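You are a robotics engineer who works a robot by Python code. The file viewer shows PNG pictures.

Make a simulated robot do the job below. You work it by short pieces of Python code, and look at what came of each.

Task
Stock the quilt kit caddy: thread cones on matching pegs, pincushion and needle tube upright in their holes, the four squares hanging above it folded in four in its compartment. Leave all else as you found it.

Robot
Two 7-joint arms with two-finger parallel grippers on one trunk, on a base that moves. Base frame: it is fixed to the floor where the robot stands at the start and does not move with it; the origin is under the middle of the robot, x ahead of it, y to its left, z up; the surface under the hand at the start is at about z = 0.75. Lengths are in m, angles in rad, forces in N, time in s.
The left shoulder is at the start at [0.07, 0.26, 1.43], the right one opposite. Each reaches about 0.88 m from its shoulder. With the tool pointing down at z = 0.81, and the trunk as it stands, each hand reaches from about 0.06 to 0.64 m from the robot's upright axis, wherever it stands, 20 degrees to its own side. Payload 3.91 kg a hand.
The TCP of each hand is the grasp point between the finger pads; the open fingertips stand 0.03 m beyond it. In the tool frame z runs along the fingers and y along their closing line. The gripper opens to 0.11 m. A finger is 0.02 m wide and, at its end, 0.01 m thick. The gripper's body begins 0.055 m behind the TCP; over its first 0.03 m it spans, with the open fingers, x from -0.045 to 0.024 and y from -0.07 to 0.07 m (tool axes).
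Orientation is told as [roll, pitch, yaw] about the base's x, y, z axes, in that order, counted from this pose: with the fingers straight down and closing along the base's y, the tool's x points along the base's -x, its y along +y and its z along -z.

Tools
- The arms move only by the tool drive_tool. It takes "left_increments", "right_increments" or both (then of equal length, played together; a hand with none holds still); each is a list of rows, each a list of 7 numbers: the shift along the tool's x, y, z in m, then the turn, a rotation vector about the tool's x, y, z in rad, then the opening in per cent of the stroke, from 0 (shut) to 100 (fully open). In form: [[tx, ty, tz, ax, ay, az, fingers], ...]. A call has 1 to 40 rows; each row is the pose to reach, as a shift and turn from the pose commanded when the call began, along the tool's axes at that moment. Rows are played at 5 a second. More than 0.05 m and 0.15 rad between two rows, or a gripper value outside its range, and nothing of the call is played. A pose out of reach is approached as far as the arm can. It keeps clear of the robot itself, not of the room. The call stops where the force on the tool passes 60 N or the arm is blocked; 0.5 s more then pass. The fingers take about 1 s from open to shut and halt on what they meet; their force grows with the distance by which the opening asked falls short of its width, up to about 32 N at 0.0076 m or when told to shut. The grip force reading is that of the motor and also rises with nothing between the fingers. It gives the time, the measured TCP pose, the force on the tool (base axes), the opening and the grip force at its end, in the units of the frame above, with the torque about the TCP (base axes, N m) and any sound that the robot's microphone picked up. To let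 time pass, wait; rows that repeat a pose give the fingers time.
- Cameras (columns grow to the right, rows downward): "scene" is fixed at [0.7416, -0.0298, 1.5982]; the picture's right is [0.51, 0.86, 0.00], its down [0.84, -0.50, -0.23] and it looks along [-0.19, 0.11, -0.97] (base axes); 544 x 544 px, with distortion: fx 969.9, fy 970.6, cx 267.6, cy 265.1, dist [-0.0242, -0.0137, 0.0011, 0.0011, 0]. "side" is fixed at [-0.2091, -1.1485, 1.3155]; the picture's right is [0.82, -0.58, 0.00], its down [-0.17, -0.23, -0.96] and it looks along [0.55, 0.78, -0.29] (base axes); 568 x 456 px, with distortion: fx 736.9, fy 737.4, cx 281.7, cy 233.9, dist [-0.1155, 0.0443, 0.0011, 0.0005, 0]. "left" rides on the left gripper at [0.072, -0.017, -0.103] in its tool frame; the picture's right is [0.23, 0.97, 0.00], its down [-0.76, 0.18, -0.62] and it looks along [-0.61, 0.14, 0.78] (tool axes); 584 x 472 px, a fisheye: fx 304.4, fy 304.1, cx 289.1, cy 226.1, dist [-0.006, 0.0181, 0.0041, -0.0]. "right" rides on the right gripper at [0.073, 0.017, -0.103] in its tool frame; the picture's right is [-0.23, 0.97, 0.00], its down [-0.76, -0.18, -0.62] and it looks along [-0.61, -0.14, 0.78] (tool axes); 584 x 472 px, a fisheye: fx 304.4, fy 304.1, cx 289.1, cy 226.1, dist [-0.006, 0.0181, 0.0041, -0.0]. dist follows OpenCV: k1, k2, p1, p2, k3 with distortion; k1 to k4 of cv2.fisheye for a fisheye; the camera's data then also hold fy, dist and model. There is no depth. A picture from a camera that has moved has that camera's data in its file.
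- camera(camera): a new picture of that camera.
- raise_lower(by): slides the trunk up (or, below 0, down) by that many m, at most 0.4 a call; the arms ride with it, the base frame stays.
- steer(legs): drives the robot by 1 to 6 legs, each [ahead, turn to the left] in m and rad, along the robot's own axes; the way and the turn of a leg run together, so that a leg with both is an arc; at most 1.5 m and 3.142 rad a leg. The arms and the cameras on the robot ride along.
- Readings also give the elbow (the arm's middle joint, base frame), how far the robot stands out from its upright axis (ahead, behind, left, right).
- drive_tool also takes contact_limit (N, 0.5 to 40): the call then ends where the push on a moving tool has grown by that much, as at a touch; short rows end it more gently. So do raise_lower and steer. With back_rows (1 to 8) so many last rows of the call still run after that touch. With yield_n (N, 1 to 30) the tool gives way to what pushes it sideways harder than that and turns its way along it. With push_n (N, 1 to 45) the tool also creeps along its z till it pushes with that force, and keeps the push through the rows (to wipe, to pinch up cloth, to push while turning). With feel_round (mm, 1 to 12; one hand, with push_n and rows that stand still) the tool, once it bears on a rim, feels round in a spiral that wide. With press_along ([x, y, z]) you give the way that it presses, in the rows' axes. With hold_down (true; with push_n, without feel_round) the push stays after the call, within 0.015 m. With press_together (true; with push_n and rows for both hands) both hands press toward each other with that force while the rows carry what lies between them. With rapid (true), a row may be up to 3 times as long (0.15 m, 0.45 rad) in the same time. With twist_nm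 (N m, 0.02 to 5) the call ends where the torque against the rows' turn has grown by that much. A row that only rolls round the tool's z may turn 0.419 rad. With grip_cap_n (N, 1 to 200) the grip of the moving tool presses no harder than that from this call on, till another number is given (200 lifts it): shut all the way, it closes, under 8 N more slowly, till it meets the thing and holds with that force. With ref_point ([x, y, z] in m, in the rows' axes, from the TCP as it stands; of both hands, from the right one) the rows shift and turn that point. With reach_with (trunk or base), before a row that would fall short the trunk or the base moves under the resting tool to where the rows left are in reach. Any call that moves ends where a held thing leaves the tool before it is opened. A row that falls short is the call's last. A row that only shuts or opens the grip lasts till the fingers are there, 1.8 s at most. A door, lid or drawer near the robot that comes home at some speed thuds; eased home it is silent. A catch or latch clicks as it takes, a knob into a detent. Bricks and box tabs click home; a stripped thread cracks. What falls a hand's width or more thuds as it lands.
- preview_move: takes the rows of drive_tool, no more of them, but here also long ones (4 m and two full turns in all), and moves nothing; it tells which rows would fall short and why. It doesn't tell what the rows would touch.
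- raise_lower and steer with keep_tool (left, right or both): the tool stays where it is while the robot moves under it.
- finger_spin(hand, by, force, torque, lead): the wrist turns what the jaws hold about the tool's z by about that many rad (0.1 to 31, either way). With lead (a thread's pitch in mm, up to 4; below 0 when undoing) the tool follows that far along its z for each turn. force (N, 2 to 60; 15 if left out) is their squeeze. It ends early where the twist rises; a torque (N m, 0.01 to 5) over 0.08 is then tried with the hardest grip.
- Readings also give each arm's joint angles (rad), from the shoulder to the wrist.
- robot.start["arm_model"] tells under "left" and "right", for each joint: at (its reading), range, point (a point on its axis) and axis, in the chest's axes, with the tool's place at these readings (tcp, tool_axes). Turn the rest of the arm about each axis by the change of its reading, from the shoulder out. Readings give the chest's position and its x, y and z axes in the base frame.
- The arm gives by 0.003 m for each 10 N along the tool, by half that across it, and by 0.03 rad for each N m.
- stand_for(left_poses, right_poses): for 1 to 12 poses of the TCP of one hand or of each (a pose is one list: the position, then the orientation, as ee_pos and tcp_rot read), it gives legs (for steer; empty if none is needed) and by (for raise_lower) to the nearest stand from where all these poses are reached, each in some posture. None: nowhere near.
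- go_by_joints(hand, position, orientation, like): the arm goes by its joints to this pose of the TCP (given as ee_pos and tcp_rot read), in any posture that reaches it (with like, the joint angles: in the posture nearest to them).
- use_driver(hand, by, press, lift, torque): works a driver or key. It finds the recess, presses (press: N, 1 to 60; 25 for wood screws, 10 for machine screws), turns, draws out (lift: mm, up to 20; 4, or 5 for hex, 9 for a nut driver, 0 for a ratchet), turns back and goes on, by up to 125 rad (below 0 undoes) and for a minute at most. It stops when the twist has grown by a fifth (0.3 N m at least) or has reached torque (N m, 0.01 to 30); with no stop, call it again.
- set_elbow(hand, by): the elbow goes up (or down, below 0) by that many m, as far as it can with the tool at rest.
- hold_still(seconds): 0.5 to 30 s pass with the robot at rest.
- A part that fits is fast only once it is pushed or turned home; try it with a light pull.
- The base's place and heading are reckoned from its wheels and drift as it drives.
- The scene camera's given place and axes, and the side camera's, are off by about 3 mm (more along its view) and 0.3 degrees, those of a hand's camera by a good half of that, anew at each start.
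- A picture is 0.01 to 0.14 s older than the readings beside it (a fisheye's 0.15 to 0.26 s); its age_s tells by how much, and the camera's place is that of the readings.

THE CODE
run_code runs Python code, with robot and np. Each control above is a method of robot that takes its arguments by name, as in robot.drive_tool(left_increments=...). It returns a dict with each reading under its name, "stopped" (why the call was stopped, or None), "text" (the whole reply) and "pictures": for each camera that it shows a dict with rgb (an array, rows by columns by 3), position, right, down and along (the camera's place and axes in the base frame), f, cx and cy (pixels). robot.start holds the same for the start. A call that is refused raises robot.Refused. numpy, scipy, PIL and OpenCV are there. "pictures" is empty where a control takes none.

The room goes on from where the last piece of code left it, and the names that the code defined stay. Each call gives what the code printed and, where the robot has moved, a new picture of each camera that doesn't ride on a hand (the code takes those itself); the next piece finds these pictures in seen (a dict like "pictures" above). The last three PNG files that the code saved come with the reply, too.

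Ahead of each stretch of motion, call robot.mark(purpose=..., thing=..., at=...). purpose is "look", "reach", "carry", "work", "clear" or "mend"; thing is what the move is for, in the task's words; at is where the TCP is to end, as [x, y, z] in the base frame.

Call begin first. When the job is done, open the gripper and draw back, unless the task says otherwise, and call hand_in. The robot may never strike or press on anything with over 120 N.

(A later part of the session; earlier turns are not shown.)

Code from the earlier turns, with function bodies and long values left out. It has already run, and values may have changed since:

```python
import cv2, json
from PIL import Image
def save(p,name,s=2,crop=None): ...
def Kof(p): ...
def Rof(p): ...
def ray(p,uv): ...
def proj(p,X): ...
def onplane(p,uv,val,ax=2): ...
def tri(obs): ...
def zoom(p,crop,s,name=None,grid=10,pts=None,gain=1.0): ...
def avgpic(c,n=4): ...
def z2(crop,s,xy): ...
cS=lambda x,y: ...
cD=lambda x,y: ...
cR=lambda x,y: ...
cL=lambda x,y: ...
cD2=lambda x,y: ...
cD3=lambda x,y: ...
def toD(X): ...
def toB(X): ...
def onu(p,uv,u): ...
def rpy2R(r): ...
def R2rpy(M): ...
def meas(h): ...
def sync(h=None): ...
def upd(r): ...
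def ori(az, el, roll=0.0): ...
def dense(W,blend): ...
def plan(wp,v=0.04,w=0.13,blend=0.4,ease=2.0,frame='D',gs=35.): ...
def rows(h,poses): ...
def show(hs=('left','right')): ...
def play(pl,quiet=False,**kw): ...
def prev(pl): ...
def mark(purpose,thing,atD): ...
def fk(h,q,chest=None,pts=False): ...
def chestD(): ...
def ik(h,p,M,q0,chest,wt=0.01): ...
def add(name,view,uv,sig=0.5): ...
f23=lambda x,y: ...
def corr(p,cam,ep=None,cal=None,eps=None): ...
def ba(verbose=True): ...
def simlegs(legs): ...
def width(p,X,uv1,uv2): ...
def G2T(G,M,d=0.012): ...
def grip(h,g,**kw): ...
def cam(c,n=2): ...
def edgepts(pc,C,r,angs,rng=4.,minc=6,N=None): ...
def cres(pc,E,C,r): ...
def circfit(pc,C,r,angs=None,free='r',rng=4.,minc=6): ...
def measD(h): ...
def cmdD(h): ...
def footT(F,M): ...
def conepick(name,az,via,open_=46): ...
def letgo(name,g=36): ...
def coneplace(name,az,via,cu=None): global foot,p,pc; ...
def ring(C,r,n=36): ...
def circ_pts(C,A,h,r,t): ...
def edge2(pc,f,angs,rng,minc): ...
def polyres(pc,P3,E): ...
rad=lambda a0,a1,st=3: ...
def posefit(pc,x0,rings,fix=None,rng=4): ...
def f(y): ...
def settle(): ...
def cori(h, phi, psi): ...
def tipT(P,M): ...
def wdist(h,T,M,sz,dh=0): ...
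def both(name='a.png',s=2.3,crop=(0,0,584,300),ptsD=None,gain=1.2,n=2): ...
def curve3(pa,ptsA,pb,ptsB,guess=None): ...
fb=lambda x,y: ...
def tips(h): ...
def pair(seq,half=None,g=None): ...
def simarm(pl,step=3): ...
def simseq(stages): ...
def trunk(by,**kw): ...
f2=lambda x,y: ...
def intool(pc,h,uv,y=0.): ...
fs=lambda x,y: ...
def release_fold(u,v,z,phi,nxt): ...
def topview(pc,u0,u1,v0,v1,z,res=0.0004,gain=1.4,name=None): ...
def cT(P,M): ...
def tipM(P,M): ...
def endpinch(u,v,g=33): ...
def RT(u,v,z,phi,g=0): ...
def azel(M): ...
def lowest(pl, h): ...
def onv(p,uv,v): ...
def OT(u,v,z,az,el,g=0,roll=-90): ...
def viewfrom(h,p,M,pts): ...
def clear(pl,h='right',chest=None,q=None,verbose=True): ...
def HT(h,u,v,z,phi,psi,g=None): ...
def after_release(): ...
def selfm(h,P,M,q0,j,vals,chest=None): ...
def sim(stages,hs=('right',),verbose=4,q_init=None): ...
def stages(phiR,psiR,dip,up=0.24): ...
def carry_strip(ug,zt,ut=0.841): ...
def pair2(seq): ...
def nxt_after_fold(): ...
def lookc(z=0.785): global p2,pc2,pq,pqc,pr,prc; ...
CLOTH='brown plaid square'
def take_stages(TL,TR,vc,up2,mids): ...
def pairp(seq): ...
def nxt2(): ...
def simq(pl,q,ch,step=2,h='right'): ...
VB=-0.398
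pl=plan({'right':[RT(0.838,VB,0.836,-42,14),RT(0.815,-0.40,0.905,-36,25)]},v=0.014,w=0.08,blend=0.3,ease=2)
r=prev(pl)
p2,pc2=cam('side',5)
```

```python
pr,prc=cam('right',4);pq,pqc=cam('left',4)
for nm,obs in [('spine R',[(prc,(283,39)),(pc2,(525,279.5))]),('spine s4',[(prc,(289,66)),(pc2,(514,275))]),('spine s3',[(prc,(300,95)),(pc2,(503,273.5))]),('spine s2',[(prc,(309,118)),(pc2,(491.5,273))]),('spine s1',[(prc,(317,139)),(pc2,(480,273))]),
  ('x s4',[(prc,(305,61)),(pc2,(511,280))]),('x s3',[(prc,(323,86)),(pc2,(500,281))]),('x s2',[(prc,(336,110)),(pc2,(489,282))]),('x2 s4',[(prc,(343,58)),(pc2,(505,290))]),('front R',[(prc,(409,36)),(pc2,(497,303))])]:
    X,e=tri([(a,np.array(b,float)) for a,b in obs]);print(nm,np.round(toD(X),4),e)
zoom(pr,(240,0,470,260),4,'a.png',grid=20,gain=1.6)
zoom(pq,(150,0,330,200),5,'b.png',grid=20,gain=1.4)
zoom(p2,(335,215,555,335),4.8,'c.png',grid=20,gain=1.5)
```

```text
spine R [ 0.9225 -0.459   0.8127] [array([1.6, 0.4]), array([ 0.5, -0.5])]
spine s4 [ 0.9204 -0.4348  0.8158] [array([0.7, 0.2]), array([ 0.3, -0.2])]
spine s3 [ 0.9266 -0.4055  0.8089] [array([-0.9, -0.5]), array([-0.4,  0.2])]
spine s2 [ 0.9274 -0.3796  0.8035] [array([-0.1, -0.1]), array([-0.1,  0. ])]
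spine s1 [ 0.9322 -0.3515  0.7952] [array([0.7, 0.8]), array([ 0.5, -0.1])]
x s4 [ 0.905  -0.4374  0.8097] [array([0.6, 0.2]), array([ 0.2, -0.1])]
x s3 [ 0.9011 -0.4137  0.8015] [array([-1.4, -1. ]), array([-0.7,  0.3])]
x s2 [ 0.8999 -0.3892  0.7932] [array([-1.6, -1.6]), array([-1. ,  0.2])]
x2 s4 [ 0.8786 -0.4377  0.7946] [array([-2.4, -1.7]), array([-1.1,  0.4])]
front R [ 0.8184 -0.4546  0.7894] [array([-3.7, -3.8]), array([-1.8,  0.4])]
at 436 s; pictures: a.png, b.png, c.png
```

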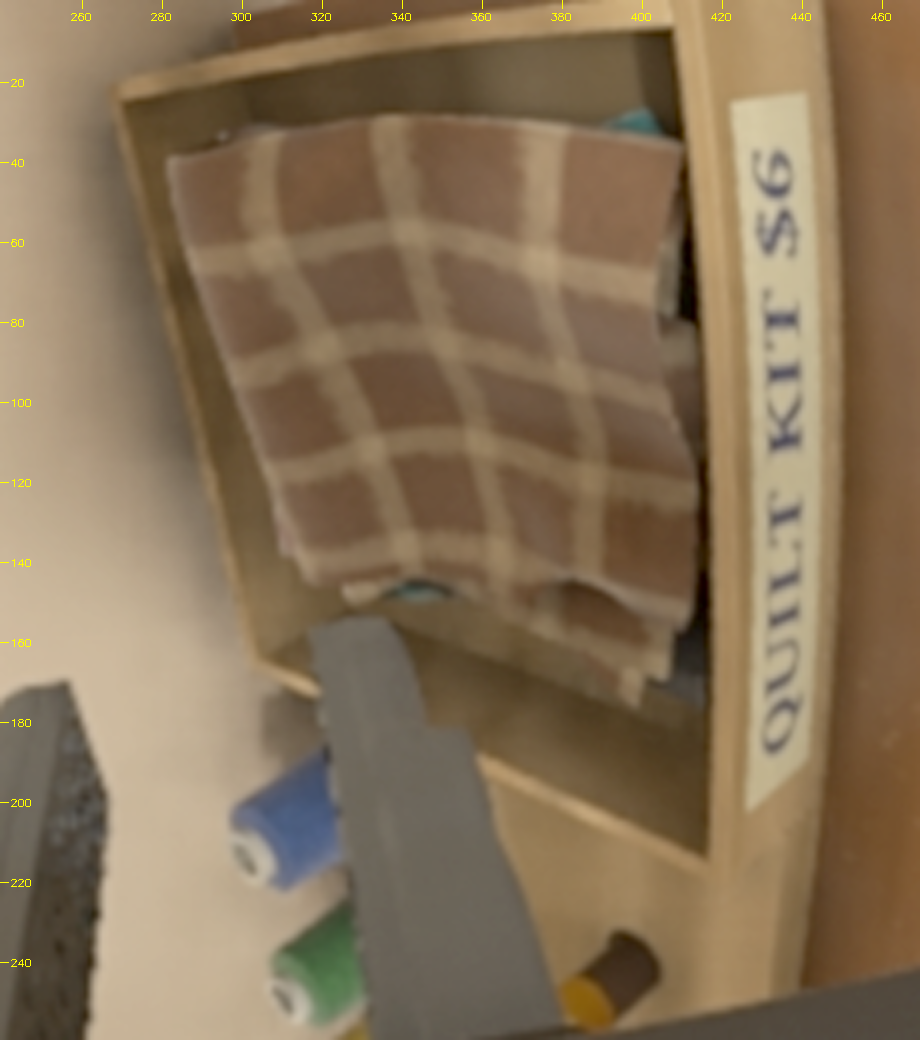

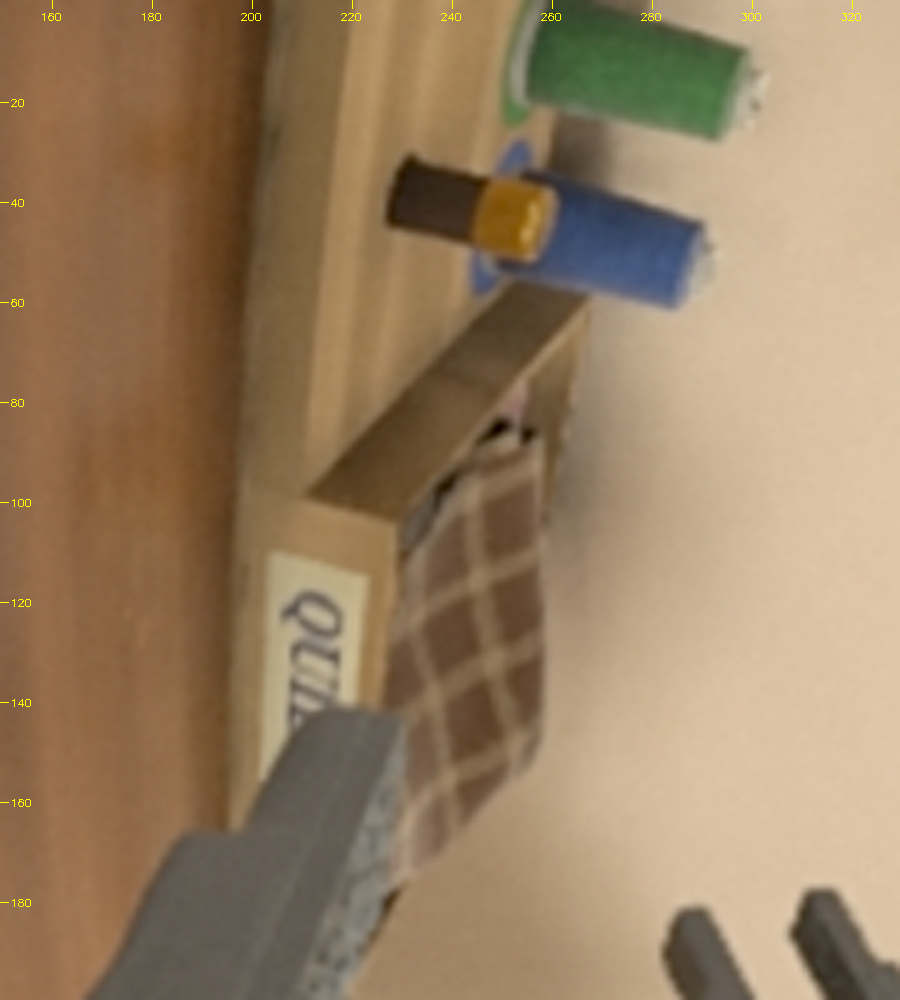

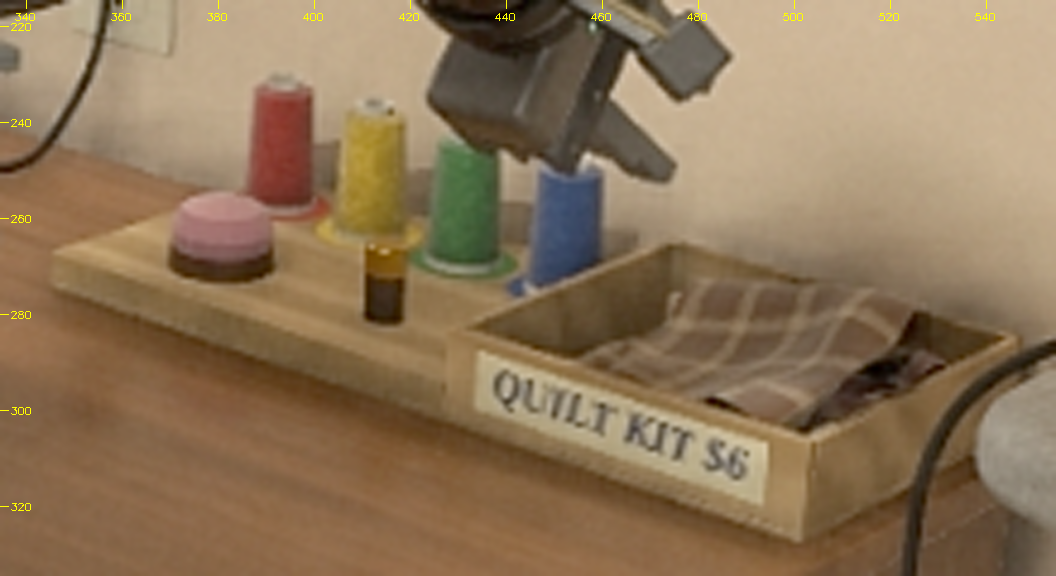

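```python
def PT(z,g=0,u=0.908,v=-0.436,el=-50): return OT(u,v,z,8,el,g)
pl=plan({'right':[OT(0.885,-0.428,0.875,6,-46,0),PT(0.835),PT(0.792)]},v=0.02,w=0.1,gs=10.)
r=prev(pl);clear(pl);simarm(pl)
P,M,_=PT(0.792)
for x in(-0.045,0.024):
    for z in(-0.055,-0.085):
        for y in(-0.07,0.07):
            q=P+M@np.array([x,y,z])
            if q[2]<0.86: print(q.round(3))
print('cam',(P+M@np.array([0.073,0.017,-0.103])).round(3))
```

```text
11 rows: every row is in reach
clear [0.13  0.125 0.119 0.115 0.114 0.112 0.103 0.093 0.083 0.076 0.074]
right 2 tcp [ 0.824 -0.414  0.911] wr [ 0.68  -0.42   1.034] el [ 0.54 -0.62  1.2 ] [ 1.65  0.05 -2.04  1.3  -0.79 -0.6   1.11] 0.0
right 5 tcp [ 0.871 -0.432  0.886] wr [ 0.742 -0.447  1.025] el [ 0.54 -0.61  1.17] [ 1.6   0.01 -2.08  0.99 -0.68 -0.3   0.88] 0.0
right 8 tcp [ 0.889 -0.439  0.834] wr [ 0.768 -0.456  0.979] el [ 0.54 -0.58  1.13] [ 1.48 -0.07 -2.14  0.7  -0.6  -0.12  0.76] 0.0
right 10 tcp [ 0.889 -0.439  0.815] wr [ 0.768 -0.456  0.961] el [ 0.53 -0.57  1.11] [ 1.43 -0.09 -2.16  0.64 -0.57 -0.11  0.75] 0.0
[ 0.795 -0.407  0.812]
[ 0.775 -0.409  0.835]
[ 0.804 -0.475  0.812]
[ 0.785 -0.478  0.835]
cam [ 0.821 -0.522  0.883]
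at 436 s; pictures: scene, side
```

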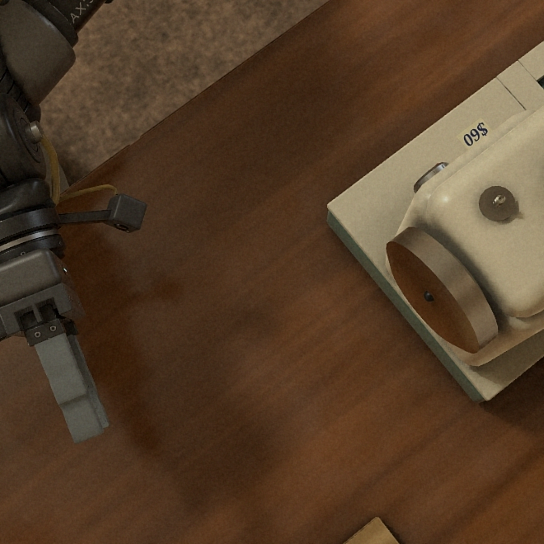

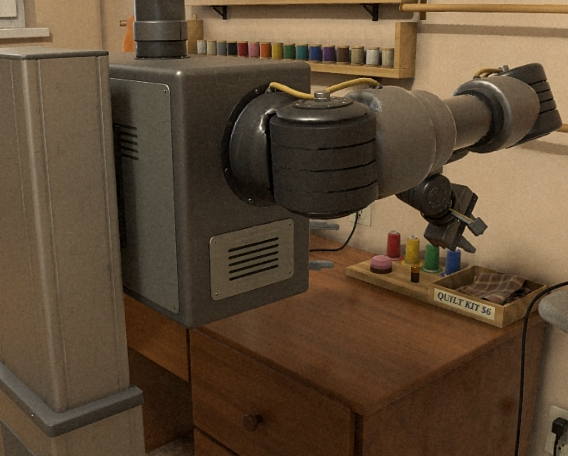

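```python
def PT(z,g=0,u=0.914,v=-0.436,el=-50): return OT(u,v,z,8,el,g)
mark('work','folded squares',PT(0.792)[0])
pl=plan({'right':[OT(0.89,-0.428,0.875,6,-46,0),PT(0.83)]},v=0.022,w=0.1,gs=10.);r=prev(pl)
if 'every row' in r['text']:
    play(pl,quiet=True)
    pl=plan({'right':[PT(0.791)]},v=0.006,ease=0.5);r=play(pl,contact_limit=4)
    p2,pc2=cam('side',2);zoom(p2,(440,230,560,330),8,'c.png',grid=10,gain=1.6)
    mark('clear','folded squares',OT(0.82,-0.41,0.92,2,-38)[0])
    pl=plan({'right':[PT(0.845),OT(0.82,-0.41,0.92,2,-38,45)]},v=0.022,w=0.1,blend=0.3,gs=15.);r=prev(pl);play(pl)
settle();lookc(0.797)
```

```text
9 rows: every row is in reach
>> right joints allow a turn about the tool's z of: [4.887, -4.014] | stops so far: 1
>> right joints allow a turn about the tool's z of: [4.887, -4.014] | stops so far: 1
right tcpD [ 0.895  -0.44    0.8131] az/el [  8.  -50.1] err [ 0.3 -1.2 -0.9] F [ 0.21  0.07 -0.3 ] w 0.0 gf 23.2 elb [ 0.531 -0.564  1.103] q [ 1.41 -0.12 -2.13  0.54 -0.57 -0.07  0.7 ]
t 440.5 chest [ 0.1046 -0.3559  1.1801] stopped None
10 rows: every row is in reach
>> right joints allow a turn about the tool's z of: [5.061, -4.538] | stops so far: 1
right tcpD [ 0.7967 -0.4119  0.9379] az/el [  2.  -38.1] err [ 0.5 -1.  -0.6] F [-0.22  0.64  0.  ] w 0.0502 gf 0.0 elb [ 0.542 -0.64   1.202] q [ 1.66  0.09 -1.93  1.46 -0.94 -0.74  1.2 ]
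t 443.3 chest [ 0.1046 -0.3561  1.1801] stopped None
at 444 s; pictures: scene, side, c.png, a.png, b.png
```

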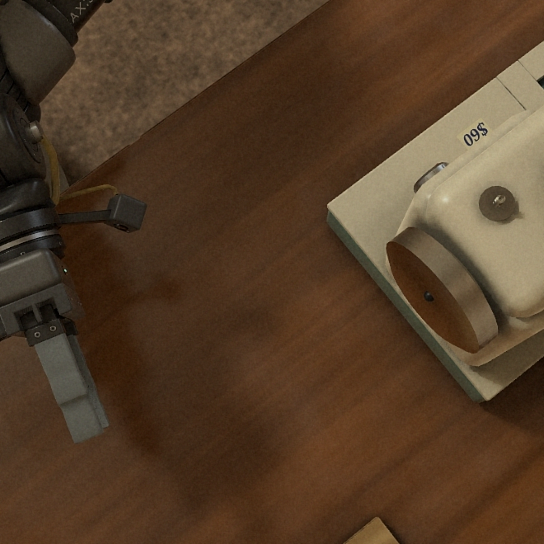

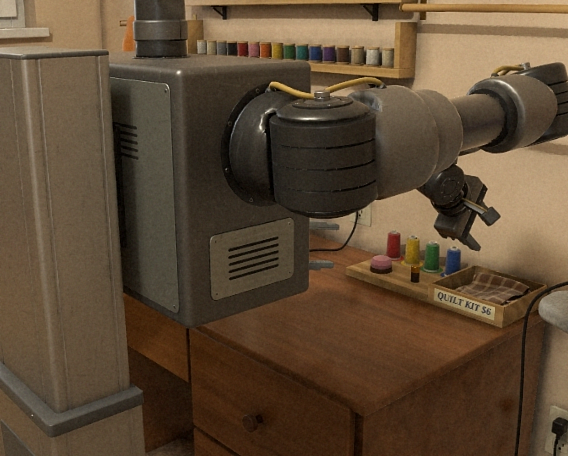

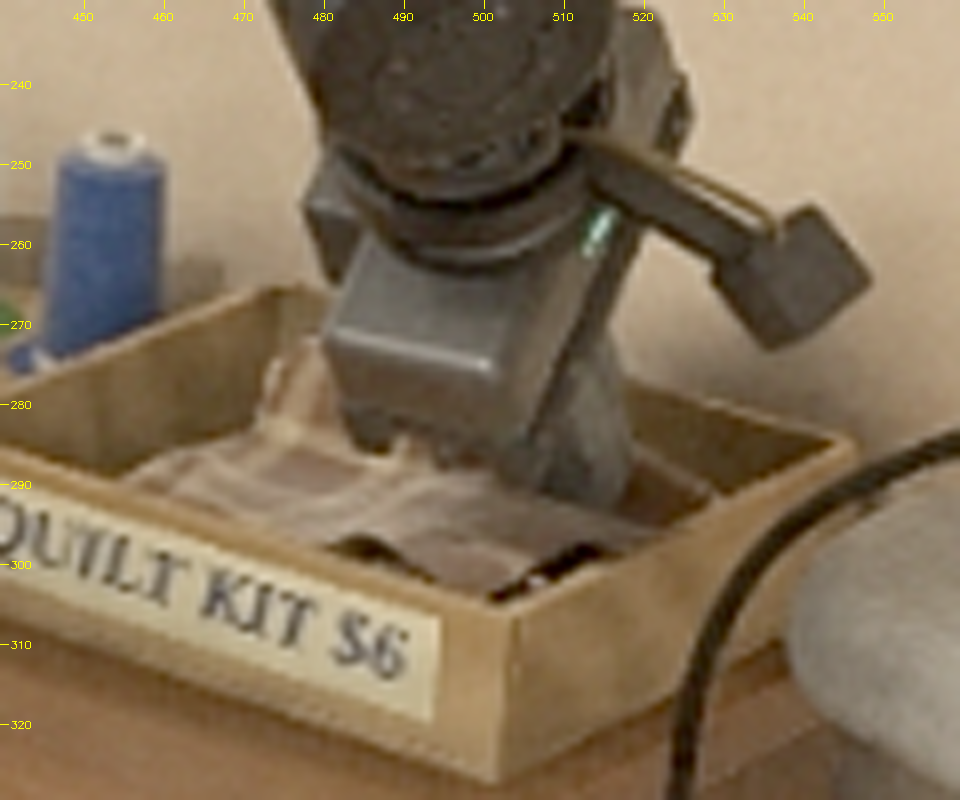

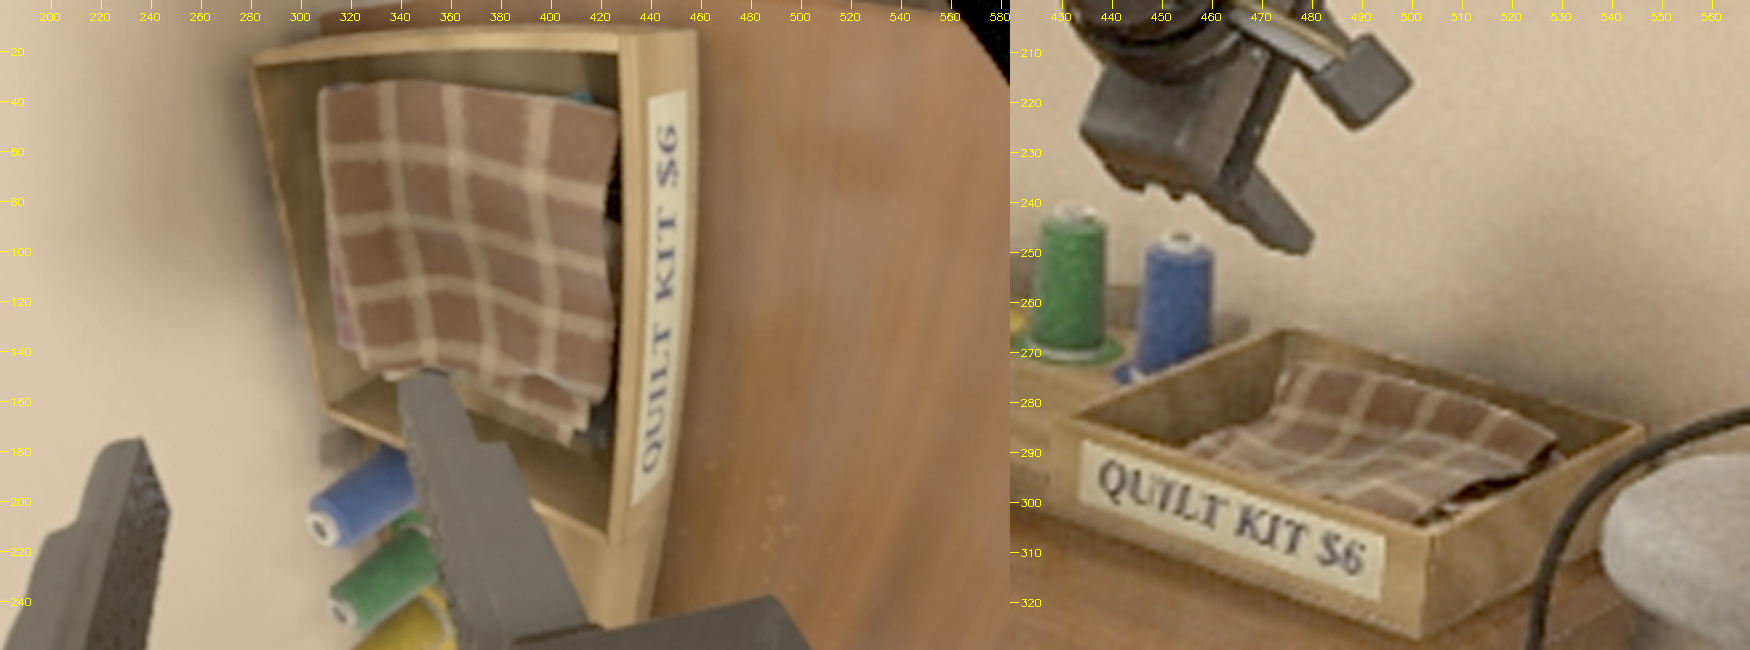

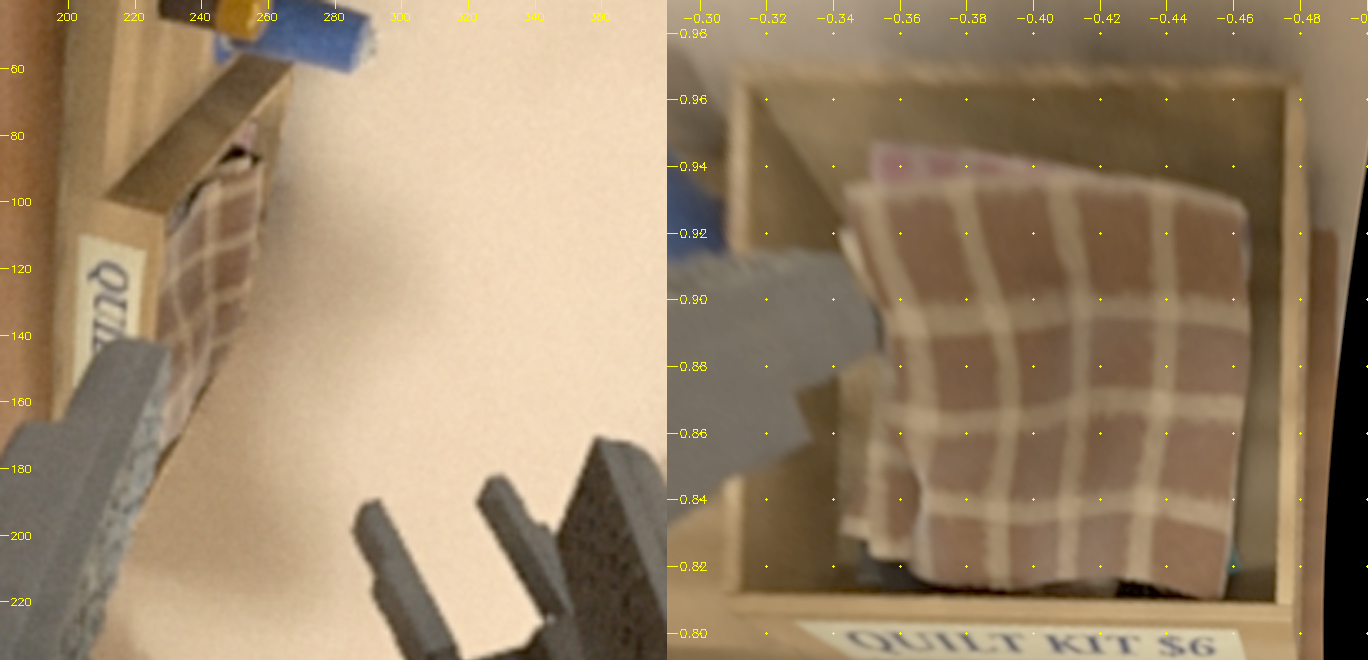

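```python
tgt=OT(0.69,-0.43,0.99,4,-34,100)
mark('clear','quilt kit caddy',tgt[0])
Pl,Ml=cmdD('left')
pl=plan({'right':[tgt],'left':[(Pl+[-0.02,0,0.04],Ml,100)]},v=0.03,w=0.1,gs=15.);r=prev(pl);c=clear(pl)
if 'every row' in r['text'] and c>0.02: play(pl)
settle()
p2,pc2=cam('side',4);ps,psc=cam('scene',2)
s0=robot.start['pictures']
Image.fromarray(np.hstack([cv2.resize(s0['side']['rgb'],None,fx=1.6,fy=1.6),cv2.resize(p2['rgb'].astype(np.uint8),None,fx=1.6,fy=1.6)])).save('a.png')
Image.fromarray(np.hstack([s0['scene']['rgb'],ps['rgb'].astype(np.uint8)])).save('b.png')
pr,prc=cam('right',3);pq,pqc=cam('left',3)
Image.fromarray(np.hstack([zoom(pr,(0,0,584,340),1.6,grid=0,gain=1.3),zoom(pq,(0,0,584,340),1.6,grid=0,gain=1.2)])).save('c.png')
```

```text
7 rows: every row is in reach
clear [0.137 0.144 0.157 0.162 0.163 0.167 0.169]
>> left joints allow a turn about the tool's z of: [1.396, -4.538] | right joints allow a turn about the tool's z of: [0.873, -5.061] | stops so far: 1
right tcpD [ 0.6655 -0.4322  1.0066] az/el [  3.9 -34.1] err [ 0.4 -0.5 -0.2] F [-0.04  0.41  0.  ] w 0.1098 gf 0.1 elb [ 0.517 -0.609  1.318] q [ 1.99  0.01 -2.09  2.09 -1.32 -0.78  2.05]
left tcpD [ 0.5817 -0.201   0.9366] az/el [-16.3  -9.6] err [-0.2  0.1 -1.1] F [-0.54  0.48  0.  ] w 0.1075 gf 0.0 elb [0.29  0.084 0.864] q [ 0.26  0.59 -1.14  2.44  1.09 -0.78 -1.64]
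t 445.6 chest [ 0.1045 -0.3557  1.1793] stopped None
at 446 s; pictures: scene, side, a.png, b.png, c.png
```

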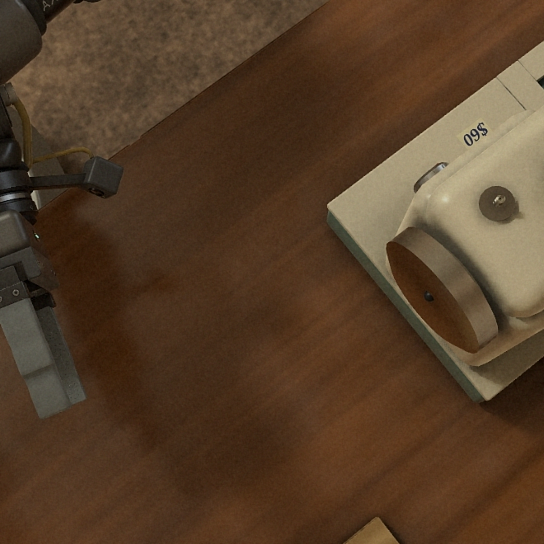

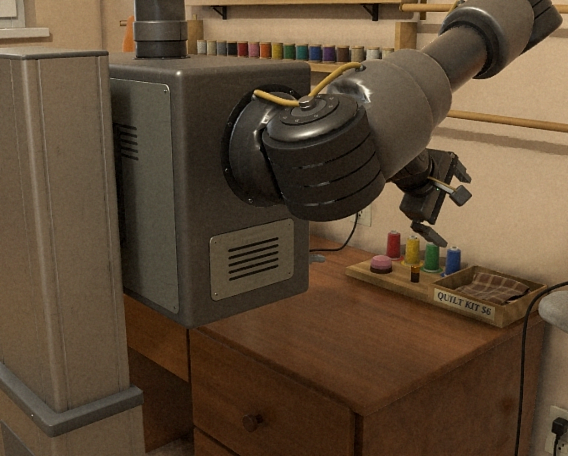

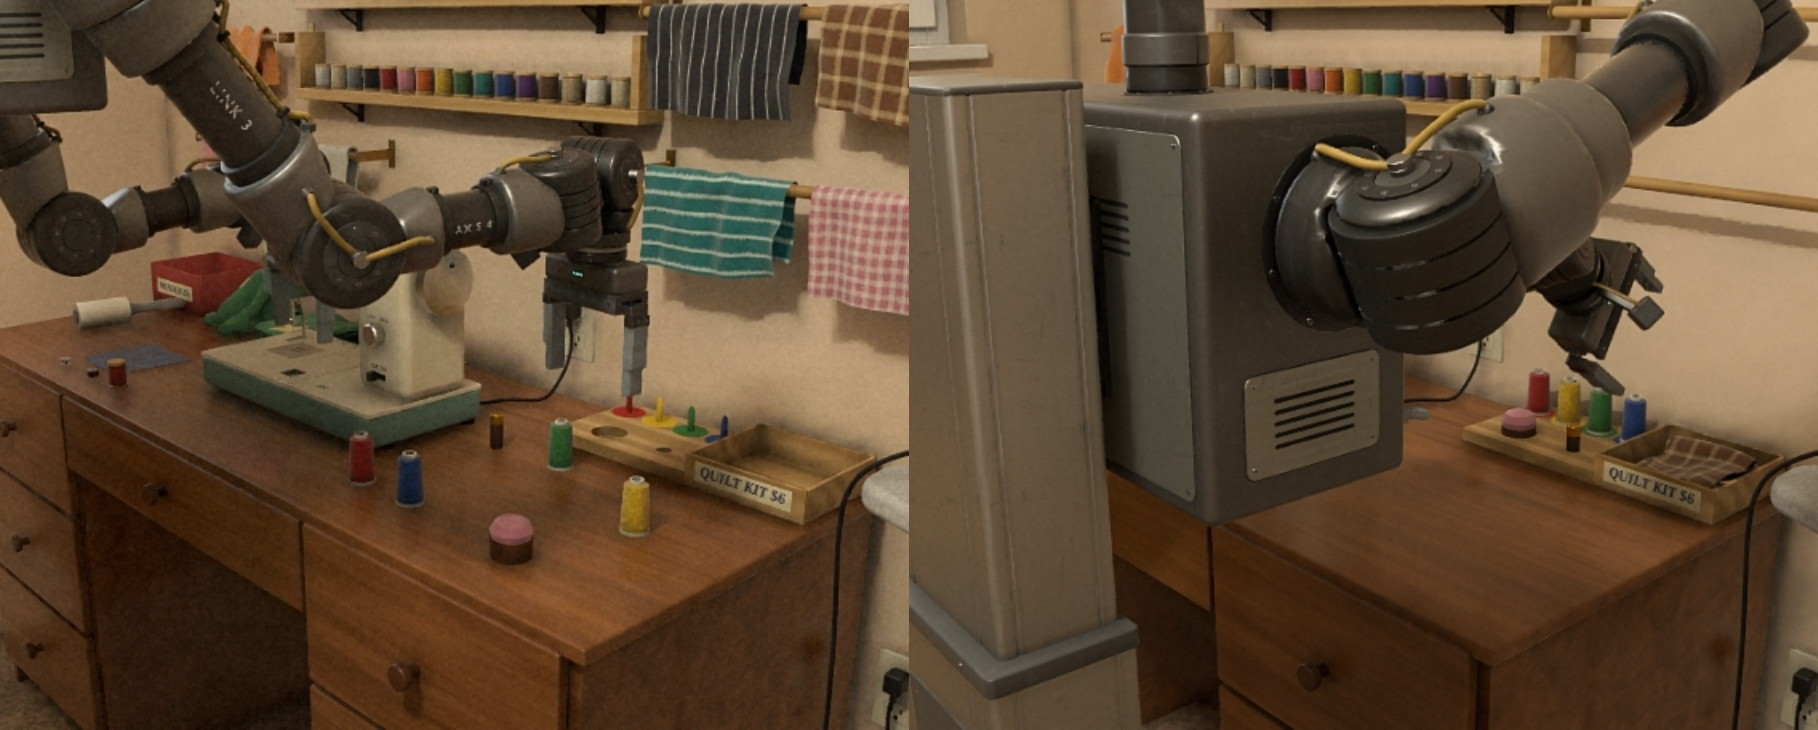

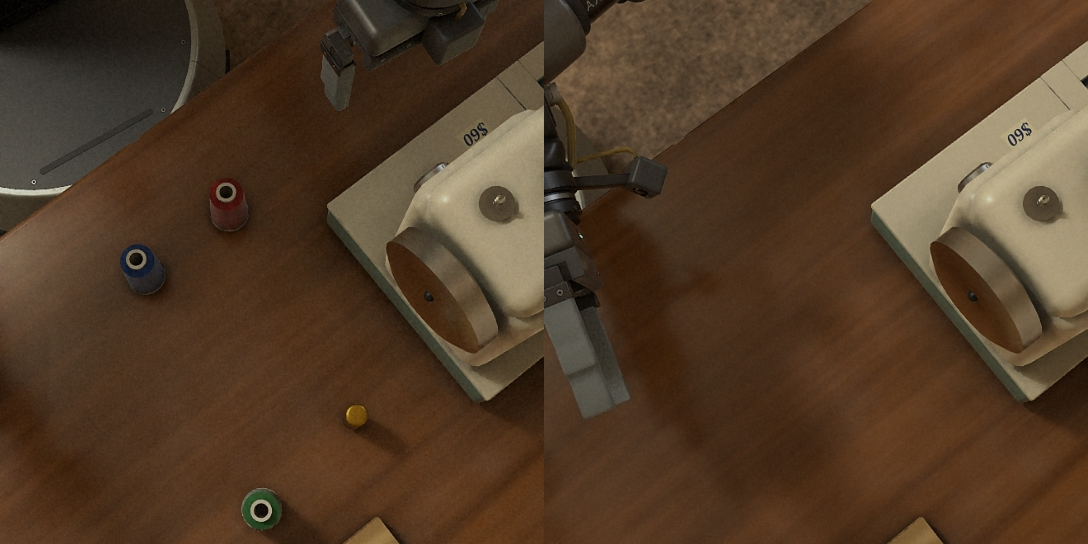

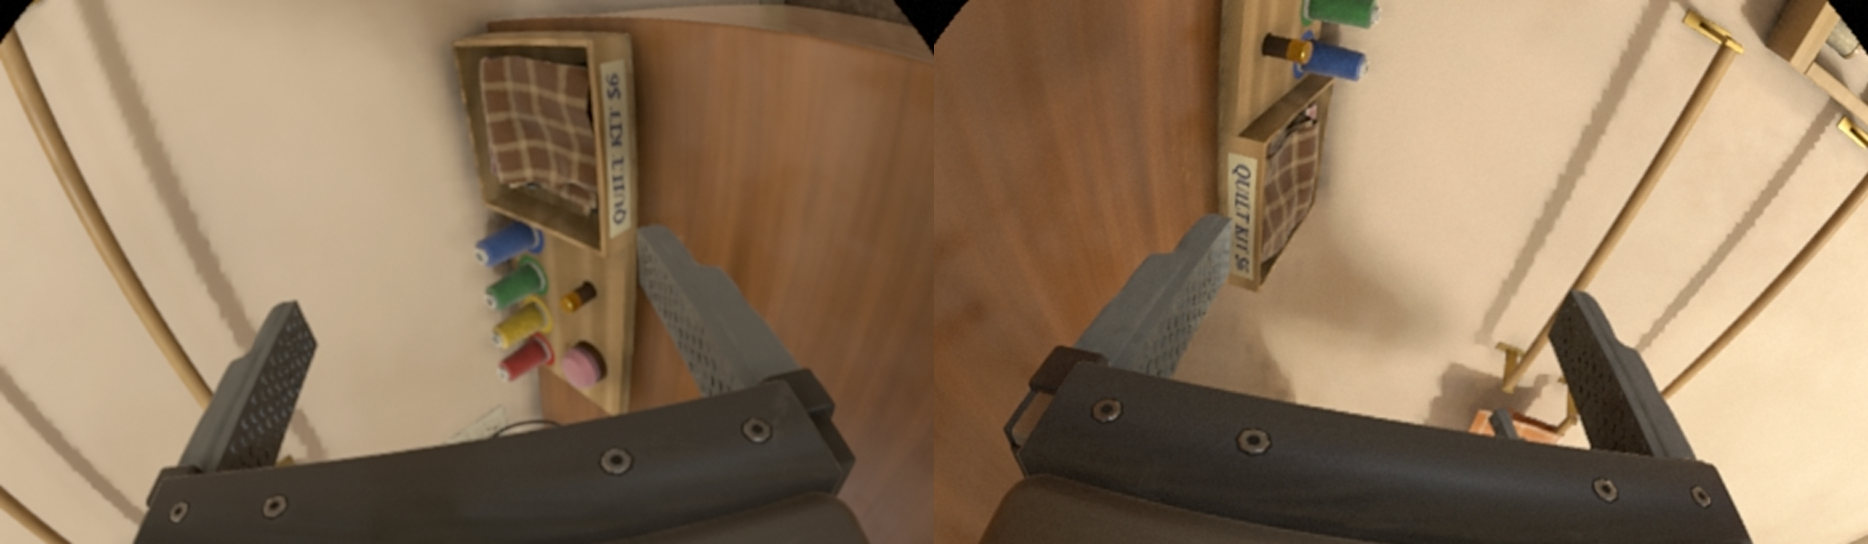

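Request:
hand_in()

```text
Handed in.
```

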